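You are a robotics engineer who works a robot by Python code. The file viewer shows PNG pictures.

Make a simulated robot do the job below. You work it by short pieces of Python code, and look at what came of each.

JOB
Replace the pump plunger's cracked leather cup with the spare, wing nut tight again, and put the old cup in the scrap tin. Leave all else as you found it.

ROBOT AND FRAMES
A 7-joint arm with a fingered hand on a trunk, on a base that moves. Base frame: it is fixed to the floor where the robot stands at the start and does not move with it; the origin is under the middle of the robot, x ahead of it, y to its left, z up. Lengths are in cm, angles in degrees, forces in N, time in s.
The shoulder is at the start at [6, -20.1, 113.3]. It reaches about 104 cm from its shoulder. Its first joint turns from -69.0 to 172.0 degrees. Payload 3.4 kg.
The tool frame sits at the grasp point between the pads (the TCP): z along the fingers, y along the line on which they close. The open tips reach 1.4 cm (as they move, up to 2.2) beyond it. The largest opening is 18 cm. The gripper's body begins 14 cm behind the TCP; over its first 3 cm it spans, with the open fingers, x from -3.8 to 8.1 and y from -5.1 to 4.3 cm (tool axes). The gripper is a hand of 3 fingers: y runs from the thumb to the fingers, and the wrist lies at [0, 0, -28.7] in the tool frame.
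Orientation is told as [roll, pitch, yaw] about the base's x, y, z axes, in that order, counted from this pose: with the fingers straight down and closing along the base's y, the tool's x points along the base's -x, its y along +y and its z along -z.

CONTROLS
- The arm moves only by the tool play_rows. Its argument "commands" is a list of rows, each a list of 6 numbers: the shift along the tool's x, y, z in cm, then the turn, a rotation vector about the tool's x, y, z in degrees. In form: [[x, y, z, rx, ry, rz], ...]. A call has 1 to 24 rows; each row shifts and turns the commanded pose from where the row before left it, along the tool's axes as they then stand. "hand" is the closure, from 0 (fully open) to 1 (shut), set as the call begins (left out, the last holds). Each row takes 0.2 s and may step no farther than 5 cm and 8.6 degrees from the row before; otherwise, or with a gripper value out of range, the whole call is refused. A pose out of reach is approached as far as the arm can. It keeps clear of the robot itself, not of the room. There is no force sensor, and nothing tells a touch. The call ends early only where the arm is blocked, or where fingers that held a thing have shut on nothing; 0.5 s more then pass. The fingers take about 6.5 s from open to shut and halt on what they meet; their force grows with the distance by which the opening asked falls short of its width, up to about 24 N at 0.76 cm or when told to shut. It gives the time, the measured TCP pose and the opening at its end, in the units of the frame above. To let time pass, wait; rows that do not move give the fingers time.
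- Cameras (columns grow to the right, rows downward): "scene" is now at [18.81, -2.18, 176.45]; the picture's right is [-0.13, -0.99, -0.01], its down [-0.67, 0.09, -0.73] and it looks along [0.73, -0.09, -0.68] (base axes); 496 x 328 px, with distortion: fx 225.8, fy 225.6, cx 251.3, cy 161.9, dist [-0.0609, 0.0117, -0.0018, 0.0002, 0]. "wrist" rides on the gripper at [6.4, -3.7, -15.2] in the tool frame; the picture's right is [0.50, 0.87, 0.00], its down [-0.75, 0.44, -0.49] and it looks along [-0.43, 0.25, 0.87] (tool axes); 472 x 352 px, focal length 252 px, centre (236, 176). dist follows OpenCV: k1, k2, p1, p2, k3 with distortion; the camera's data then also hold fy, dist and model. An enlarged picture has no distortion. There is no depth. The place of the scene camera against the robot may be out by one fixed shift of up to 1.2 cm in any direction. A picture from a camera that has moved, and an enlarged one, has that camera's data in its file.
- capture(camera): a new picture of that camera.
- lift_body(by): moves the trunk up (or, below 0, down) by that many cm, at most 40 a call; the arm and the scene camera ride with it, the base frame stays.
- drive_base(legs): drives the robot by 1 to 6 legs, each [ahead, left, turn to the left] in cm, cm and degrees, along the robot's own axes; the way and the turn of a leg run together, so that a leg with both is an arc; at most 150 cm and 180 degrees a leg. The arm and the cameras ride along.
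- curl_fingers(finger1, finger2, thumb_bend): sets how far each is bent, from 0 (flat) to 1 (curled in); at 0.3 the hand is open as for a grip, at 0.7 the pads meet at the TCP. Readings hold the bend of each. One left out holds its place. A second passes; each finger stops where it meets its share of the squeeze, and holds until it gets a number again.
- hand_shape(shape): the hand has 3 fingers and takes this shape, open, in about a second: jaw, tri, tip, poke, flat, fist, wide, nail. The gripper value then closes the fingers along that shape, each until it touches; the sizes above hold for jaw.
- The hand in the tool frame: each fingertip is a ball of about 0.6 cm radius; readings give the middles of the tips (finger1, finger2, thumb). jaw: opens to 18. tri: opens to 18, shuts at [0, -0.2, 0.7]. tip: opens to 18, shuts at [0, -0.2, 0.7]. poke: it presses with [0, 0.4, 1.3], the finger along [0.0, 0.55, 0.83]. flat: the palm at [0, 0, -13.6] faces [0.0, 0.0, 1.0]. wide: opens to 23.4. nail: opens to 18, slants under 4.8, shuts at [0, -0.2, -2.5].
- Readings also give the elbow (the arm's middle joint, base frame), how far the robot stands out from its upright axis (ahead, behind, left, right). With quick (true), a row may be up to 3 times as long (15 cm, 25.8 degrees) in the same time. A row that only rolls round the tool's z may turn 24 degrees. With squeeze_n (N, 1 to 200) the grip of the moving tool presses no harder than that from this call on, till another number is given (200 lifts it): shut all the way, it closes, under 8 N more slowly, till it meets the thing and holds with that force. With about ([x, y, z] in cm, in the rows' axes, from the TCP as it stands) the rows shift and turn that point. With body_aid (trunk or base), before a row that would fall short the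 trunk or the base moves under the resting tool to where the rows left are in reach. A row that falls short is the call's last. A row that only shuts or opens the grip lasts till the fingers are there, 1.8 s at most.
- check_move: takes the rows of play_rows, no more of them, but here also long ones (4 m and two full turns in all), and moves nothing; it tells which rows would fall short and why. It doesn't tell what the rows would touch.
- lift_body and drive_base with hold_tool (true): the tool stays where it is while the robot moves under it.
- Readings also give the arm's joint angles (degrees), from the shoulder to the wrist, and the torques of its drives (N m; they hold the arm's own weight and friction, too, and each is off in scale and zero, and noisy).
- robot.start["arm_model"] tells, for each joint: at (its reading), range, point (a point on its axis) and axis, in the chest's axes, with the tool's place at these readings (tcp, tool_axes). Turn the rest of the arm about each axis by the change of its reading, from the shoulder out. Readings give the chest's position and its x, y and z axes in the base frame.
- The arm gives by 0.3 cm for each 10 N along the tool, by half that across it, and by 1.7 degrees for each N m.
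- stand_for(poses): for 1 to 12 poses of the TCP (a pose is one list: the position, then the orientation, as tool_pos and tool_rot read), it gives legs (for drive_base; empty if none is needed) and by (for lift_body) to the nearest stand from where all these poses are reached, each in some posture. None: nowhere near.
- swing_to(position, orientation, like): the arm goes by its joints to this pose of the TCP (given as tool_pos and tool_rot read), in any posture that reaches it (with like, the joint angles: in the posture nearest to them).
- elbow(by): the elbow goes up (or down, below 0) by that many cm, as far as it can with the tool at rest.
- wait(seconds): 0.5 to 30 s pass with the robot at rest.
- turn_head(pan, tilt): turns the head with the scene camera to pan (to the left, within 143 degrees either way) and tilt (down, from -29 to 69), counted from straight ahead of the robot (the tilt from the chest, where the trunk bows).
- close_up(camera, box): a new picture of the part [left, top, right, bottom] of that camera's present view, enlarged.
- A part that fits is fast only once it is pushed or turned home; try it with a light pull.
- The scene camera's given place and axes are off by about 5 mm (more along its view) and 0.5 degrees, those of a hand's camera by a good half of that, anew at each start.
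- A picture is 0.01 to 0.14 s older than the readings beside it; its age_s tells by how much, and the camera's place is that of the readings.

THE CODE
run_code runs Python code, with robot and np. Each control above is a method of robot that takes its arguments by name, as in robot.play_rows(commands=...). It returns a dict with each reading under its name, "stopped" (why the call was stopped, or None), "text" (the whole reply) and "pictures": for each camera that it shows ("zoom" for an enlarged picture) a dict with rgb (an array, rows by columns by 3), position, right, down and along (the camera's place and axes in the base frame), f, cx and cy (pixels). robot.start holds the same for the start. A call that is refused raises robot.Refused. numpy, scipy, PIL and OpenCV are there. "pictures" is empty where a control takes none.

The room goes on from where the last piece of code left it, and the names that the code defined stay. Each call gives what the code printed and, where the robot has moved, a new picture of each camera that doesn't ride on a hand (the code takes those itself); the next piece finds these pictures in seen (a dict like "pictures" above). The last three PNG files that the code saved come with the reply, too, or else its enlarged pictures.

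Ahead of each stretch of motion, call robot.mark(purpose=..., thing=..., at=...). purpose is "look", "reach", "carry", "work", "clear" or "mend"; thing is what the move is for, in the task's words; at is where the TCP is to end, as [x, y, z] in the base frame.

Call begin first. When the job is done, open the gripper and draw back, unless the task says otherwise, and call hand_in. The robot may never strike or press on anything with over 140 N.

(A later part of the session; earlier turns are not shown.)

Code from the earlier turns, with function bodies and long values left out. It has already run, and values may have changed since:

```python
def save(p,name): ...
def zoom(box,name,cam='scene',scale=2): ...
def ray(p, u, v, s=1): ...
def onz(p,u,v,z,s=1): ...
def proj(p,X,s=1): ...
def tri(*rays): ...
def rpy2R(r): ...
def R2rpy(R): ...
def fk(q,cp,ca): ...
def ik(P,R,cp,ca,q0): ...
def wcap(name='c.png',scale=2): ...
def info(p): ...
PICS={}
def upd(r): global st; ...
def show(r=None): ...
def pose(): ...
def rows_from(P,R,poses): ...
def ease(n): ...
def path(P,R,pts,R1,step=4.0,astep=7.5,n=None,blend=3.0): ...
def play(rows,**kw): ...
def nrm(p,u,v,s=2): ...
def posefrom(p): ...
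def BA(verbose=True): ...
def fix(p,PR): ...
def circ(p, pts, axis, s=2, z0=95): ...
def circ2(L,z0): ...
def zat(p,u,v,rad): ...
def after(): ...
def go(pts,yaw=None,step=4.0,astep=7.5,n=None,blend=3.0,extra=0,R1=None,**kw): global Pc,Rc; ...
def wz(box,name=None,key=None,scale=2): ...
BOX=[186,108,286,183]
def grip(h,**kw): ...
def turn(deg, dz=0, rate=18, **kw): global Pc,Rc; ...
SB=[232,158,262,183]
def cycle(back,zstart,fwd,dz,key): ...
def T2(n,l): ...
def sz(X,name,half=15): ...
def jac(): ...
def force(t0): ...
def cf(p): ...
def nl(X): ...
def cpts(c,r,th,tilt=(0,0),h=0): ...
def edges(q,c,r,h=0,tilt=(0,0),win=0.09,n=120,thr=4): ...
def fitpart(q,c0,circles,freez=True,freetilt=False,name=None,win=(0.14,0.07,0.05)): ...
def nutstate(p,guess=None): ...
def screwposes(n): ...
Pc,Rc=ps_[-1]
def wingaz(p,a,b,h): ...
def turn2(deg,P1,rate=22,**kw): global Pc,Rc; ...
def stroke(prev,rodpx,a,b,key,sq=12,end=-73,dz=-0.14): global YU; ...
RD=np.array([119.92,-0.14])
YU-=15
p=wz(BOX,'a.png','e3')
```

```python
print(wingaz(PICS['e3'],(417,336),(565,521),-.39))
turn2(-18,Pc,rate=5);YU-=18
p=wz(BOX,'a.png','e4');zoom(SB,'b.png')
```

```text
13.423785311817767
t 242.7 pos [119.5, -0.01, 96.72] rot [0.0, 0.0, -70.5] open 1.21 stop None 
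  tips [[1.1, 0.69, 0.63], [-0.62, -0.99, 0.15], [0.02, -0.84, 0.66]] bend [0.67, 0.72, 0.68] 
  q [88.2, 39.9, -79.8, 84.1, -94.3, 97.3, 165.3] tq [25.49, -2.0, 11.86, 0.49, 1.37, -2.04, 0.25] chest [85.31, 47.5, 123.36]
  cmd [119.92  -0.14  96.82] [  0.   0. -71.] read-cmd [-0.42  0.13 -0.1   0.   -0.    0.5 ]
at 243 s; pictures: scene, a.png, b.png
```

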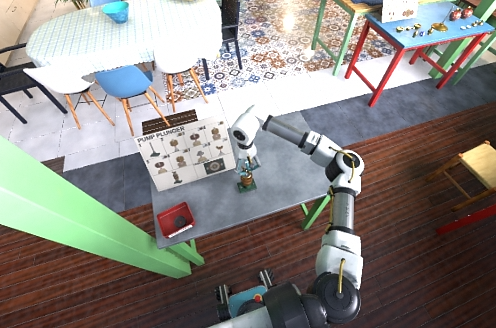

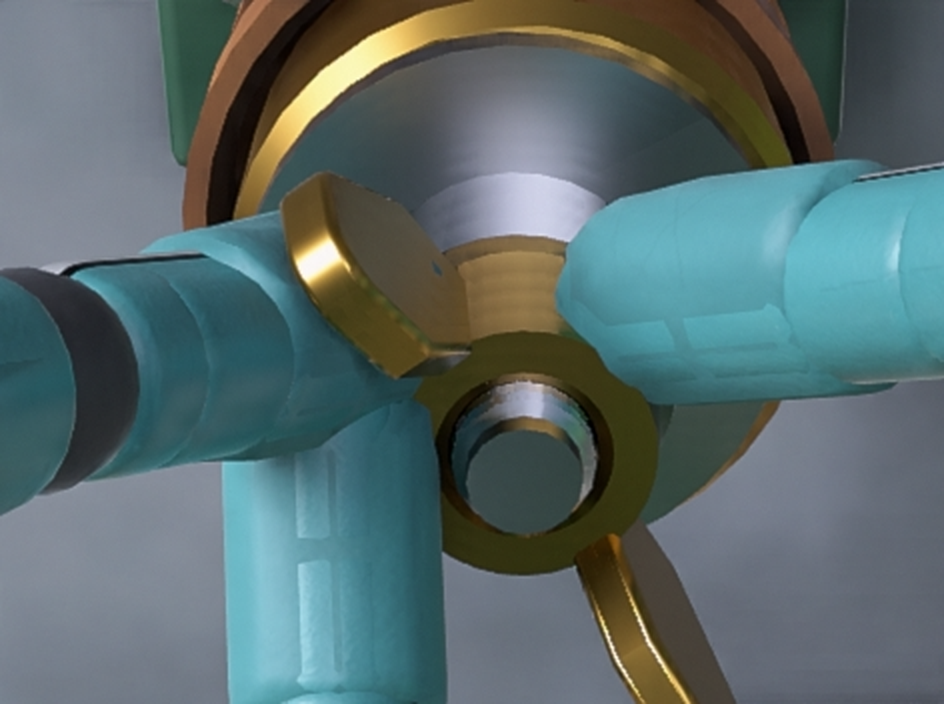

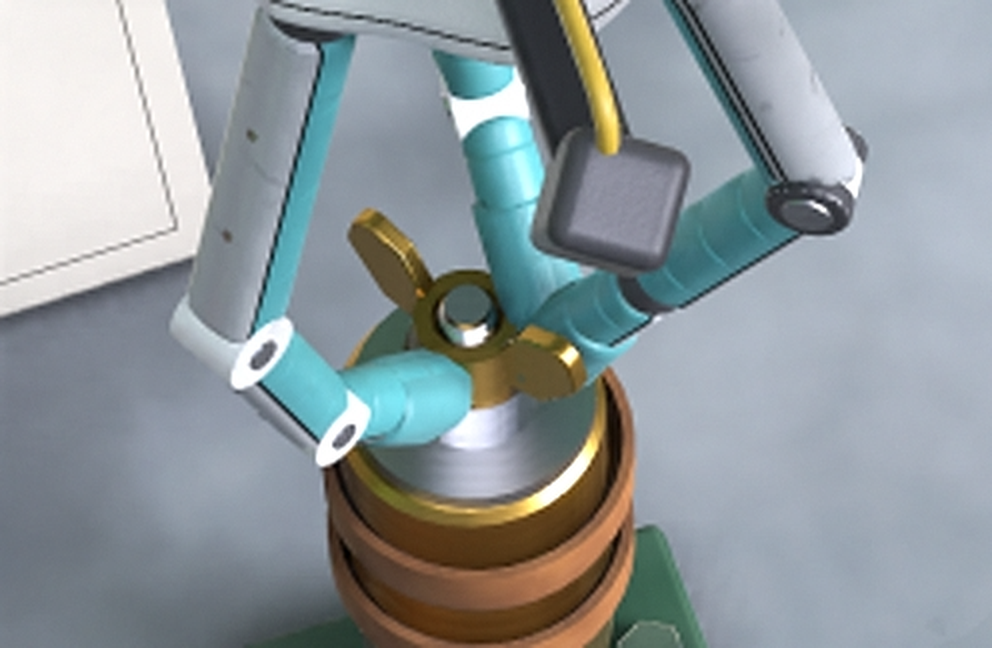

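```python
print(wingaz(PICS['e4'],(445,364),(597,546),-.39))
robot.mark(purpose='clear',thing='wing nut',at=[119.9,-0.1,96.8])
grip(0.69)
p=wz(BOX,'a.png','e5');zoom(SB,'b.png')
```

```text
176.6596674368524
t 244.3 pos [119.92, 0.15, 96.8] rot [0.3, 0.0, -71.0] open 5.72 stop None 
  tips [[2.96, 1.68, 0.71], [-2.98, 1.65, 0.62], [-0.02, -3.52, 0.65]] bend [0.57, 0.57, 0.57] 
  q [88.2, 39.8, -79.7, 84.0, -94.3, 97.1, 165.8] tq [23.96, 1.82, 10.26, 0.34, 0.79, -0.16, -0.13] chest [85.41, 47.66, 123.35]
  cmd [119.92  -0.14  96.82] [  0.   0. -71.] read-cmd [ 0.     0.29  -0.02   0.098 -0.284 -0.   ]
at 244 s; pictures: scene, a.png, b.png
```

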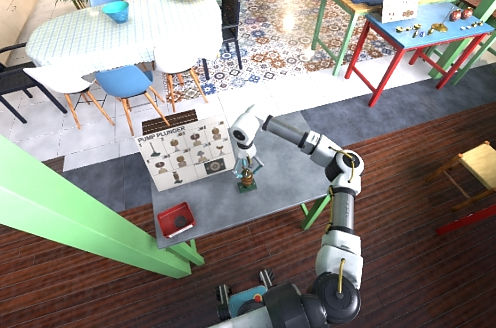

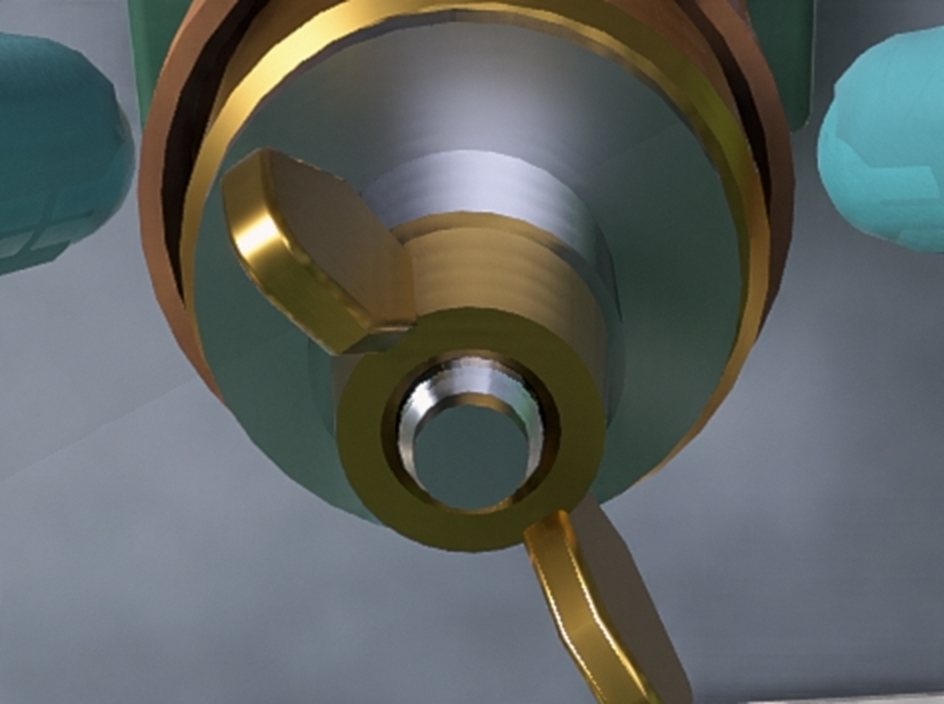

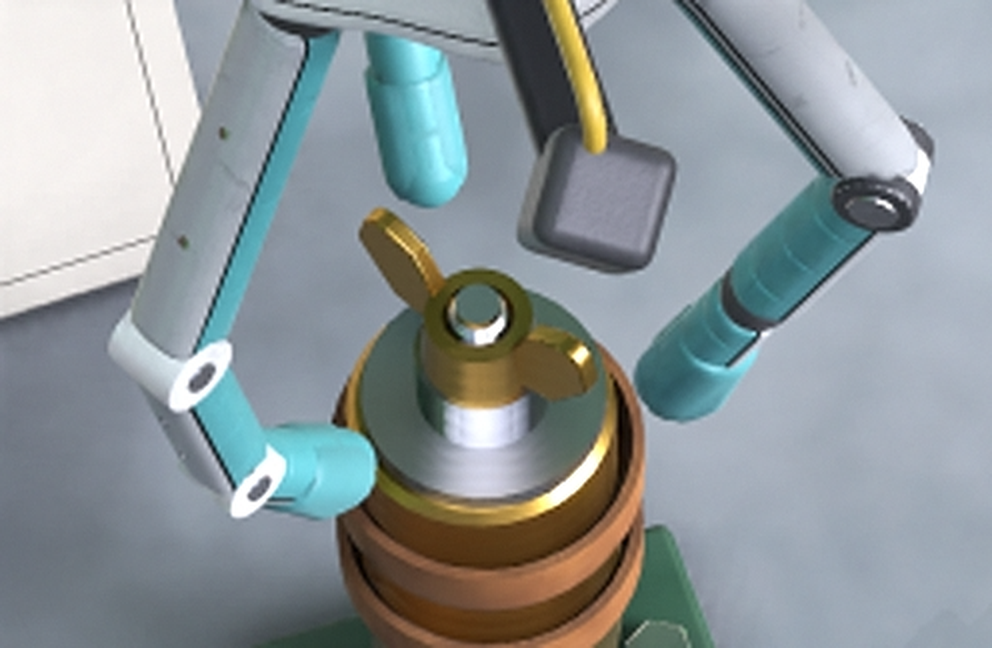

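```python
p=PICS['e5'];nutstate(p,onz(cf(p),471,458,97.13,2)[:2]);print(wingaz(p,(391,339),(545,521),-.42))
E=T2(78,56)
robot.mark(purpose='clear',thing='pump plunger',at=[*E.round(1).tolist(),106])
go([[*RD,106],[*E,106]],yaw=-50,step=3.0,blend=4,hand=0.0,squeeze_n=200)
zoom([229,163,265,197],'a.png');zoom([125,105,350,255],'b.png');wcap('c.png')
```

```text
fit [119.983  -0.23   97.13 ] tilt [-0. -0.] [(102, 0.009)]
  rod [119.983  -0.23 ] nut top - rod top -0.42
176.78019383797167
t 247.6 pos [95.96, -5.16, 105.97] rot [0.1, -0.1, -50.3] open 18.0 stop None 
  tips [[8.32, 4.79, 0.78], [-8.22, 4.76, 0.77], [-0.05, -9.57, 0.72]] bend [0.3, 0.3, 0.29] 
  q [95.7, 74.4, -76.4, 107.7, -84.2, 105.7, 135.5] tq [14.95, 0.23, 9.44, -1.04, 0.7, -0.01, -0.17] chest [85.17, 47.63, 123.56]
  cmd [ 95.874  -5.282 106.   ] [  0.   0. -50.] read-cmd [ 0.086  0.122 -0.03  -0.013 -0.141 -0.3  ]
at 248 s; pictures: scene, a.png, b.png, c.png
```

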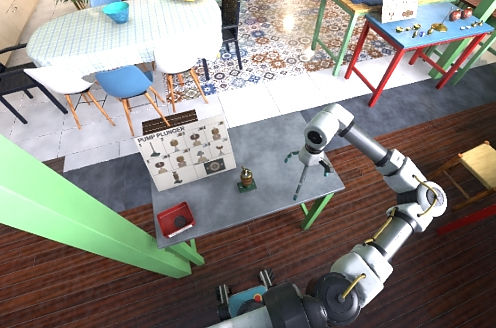

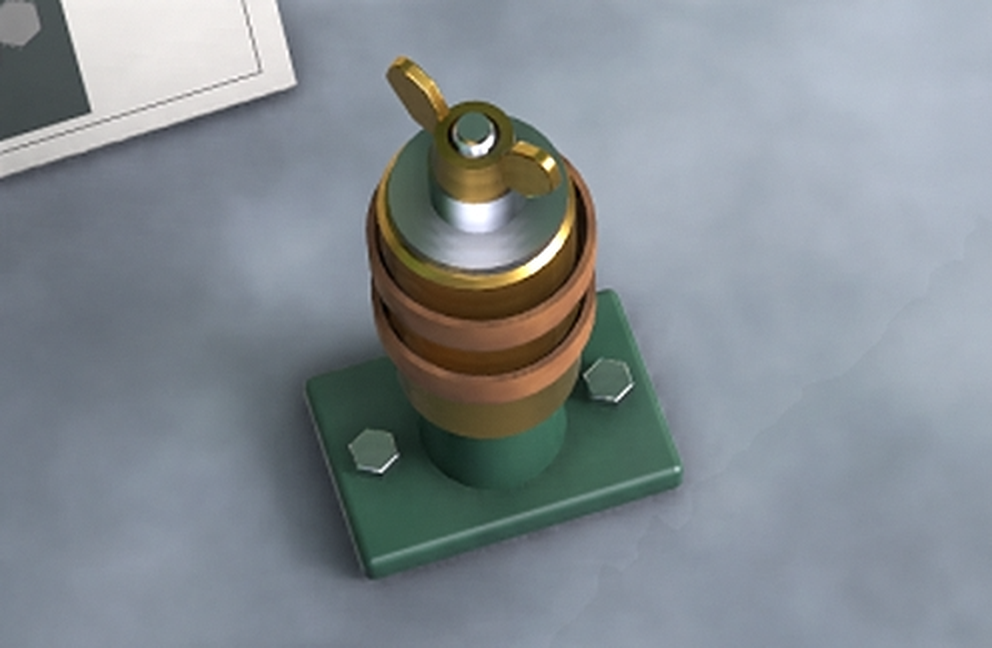

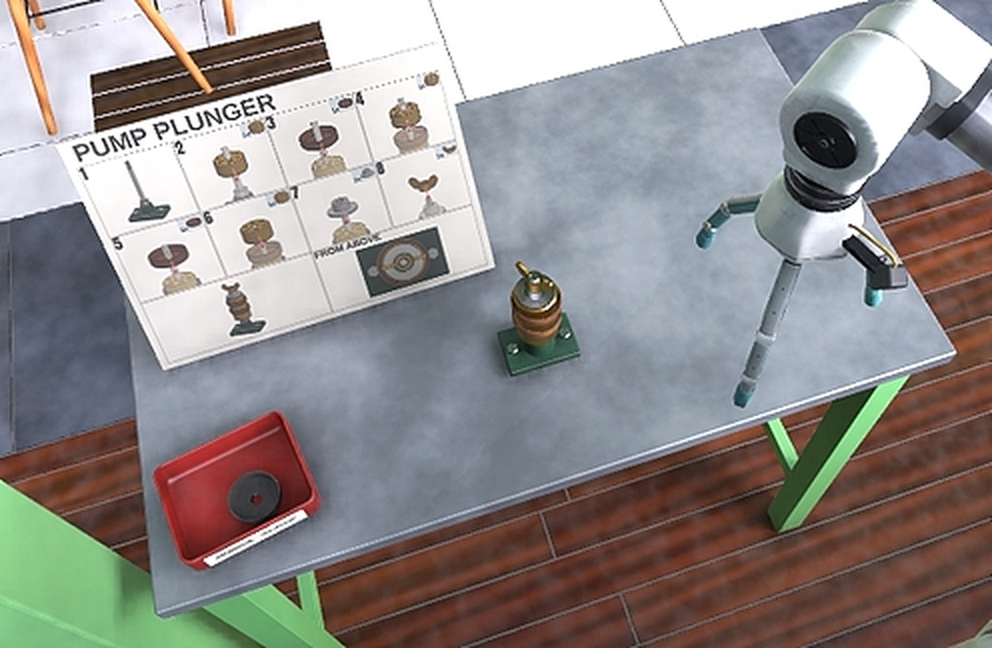

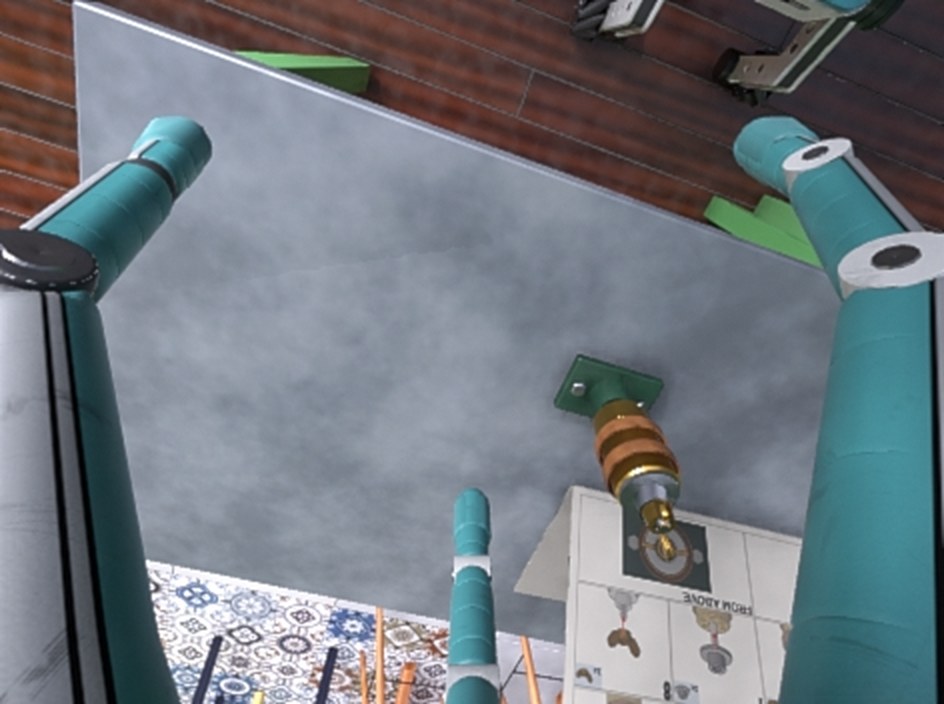

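Request:
hand_in()

```text
Handed in.
```

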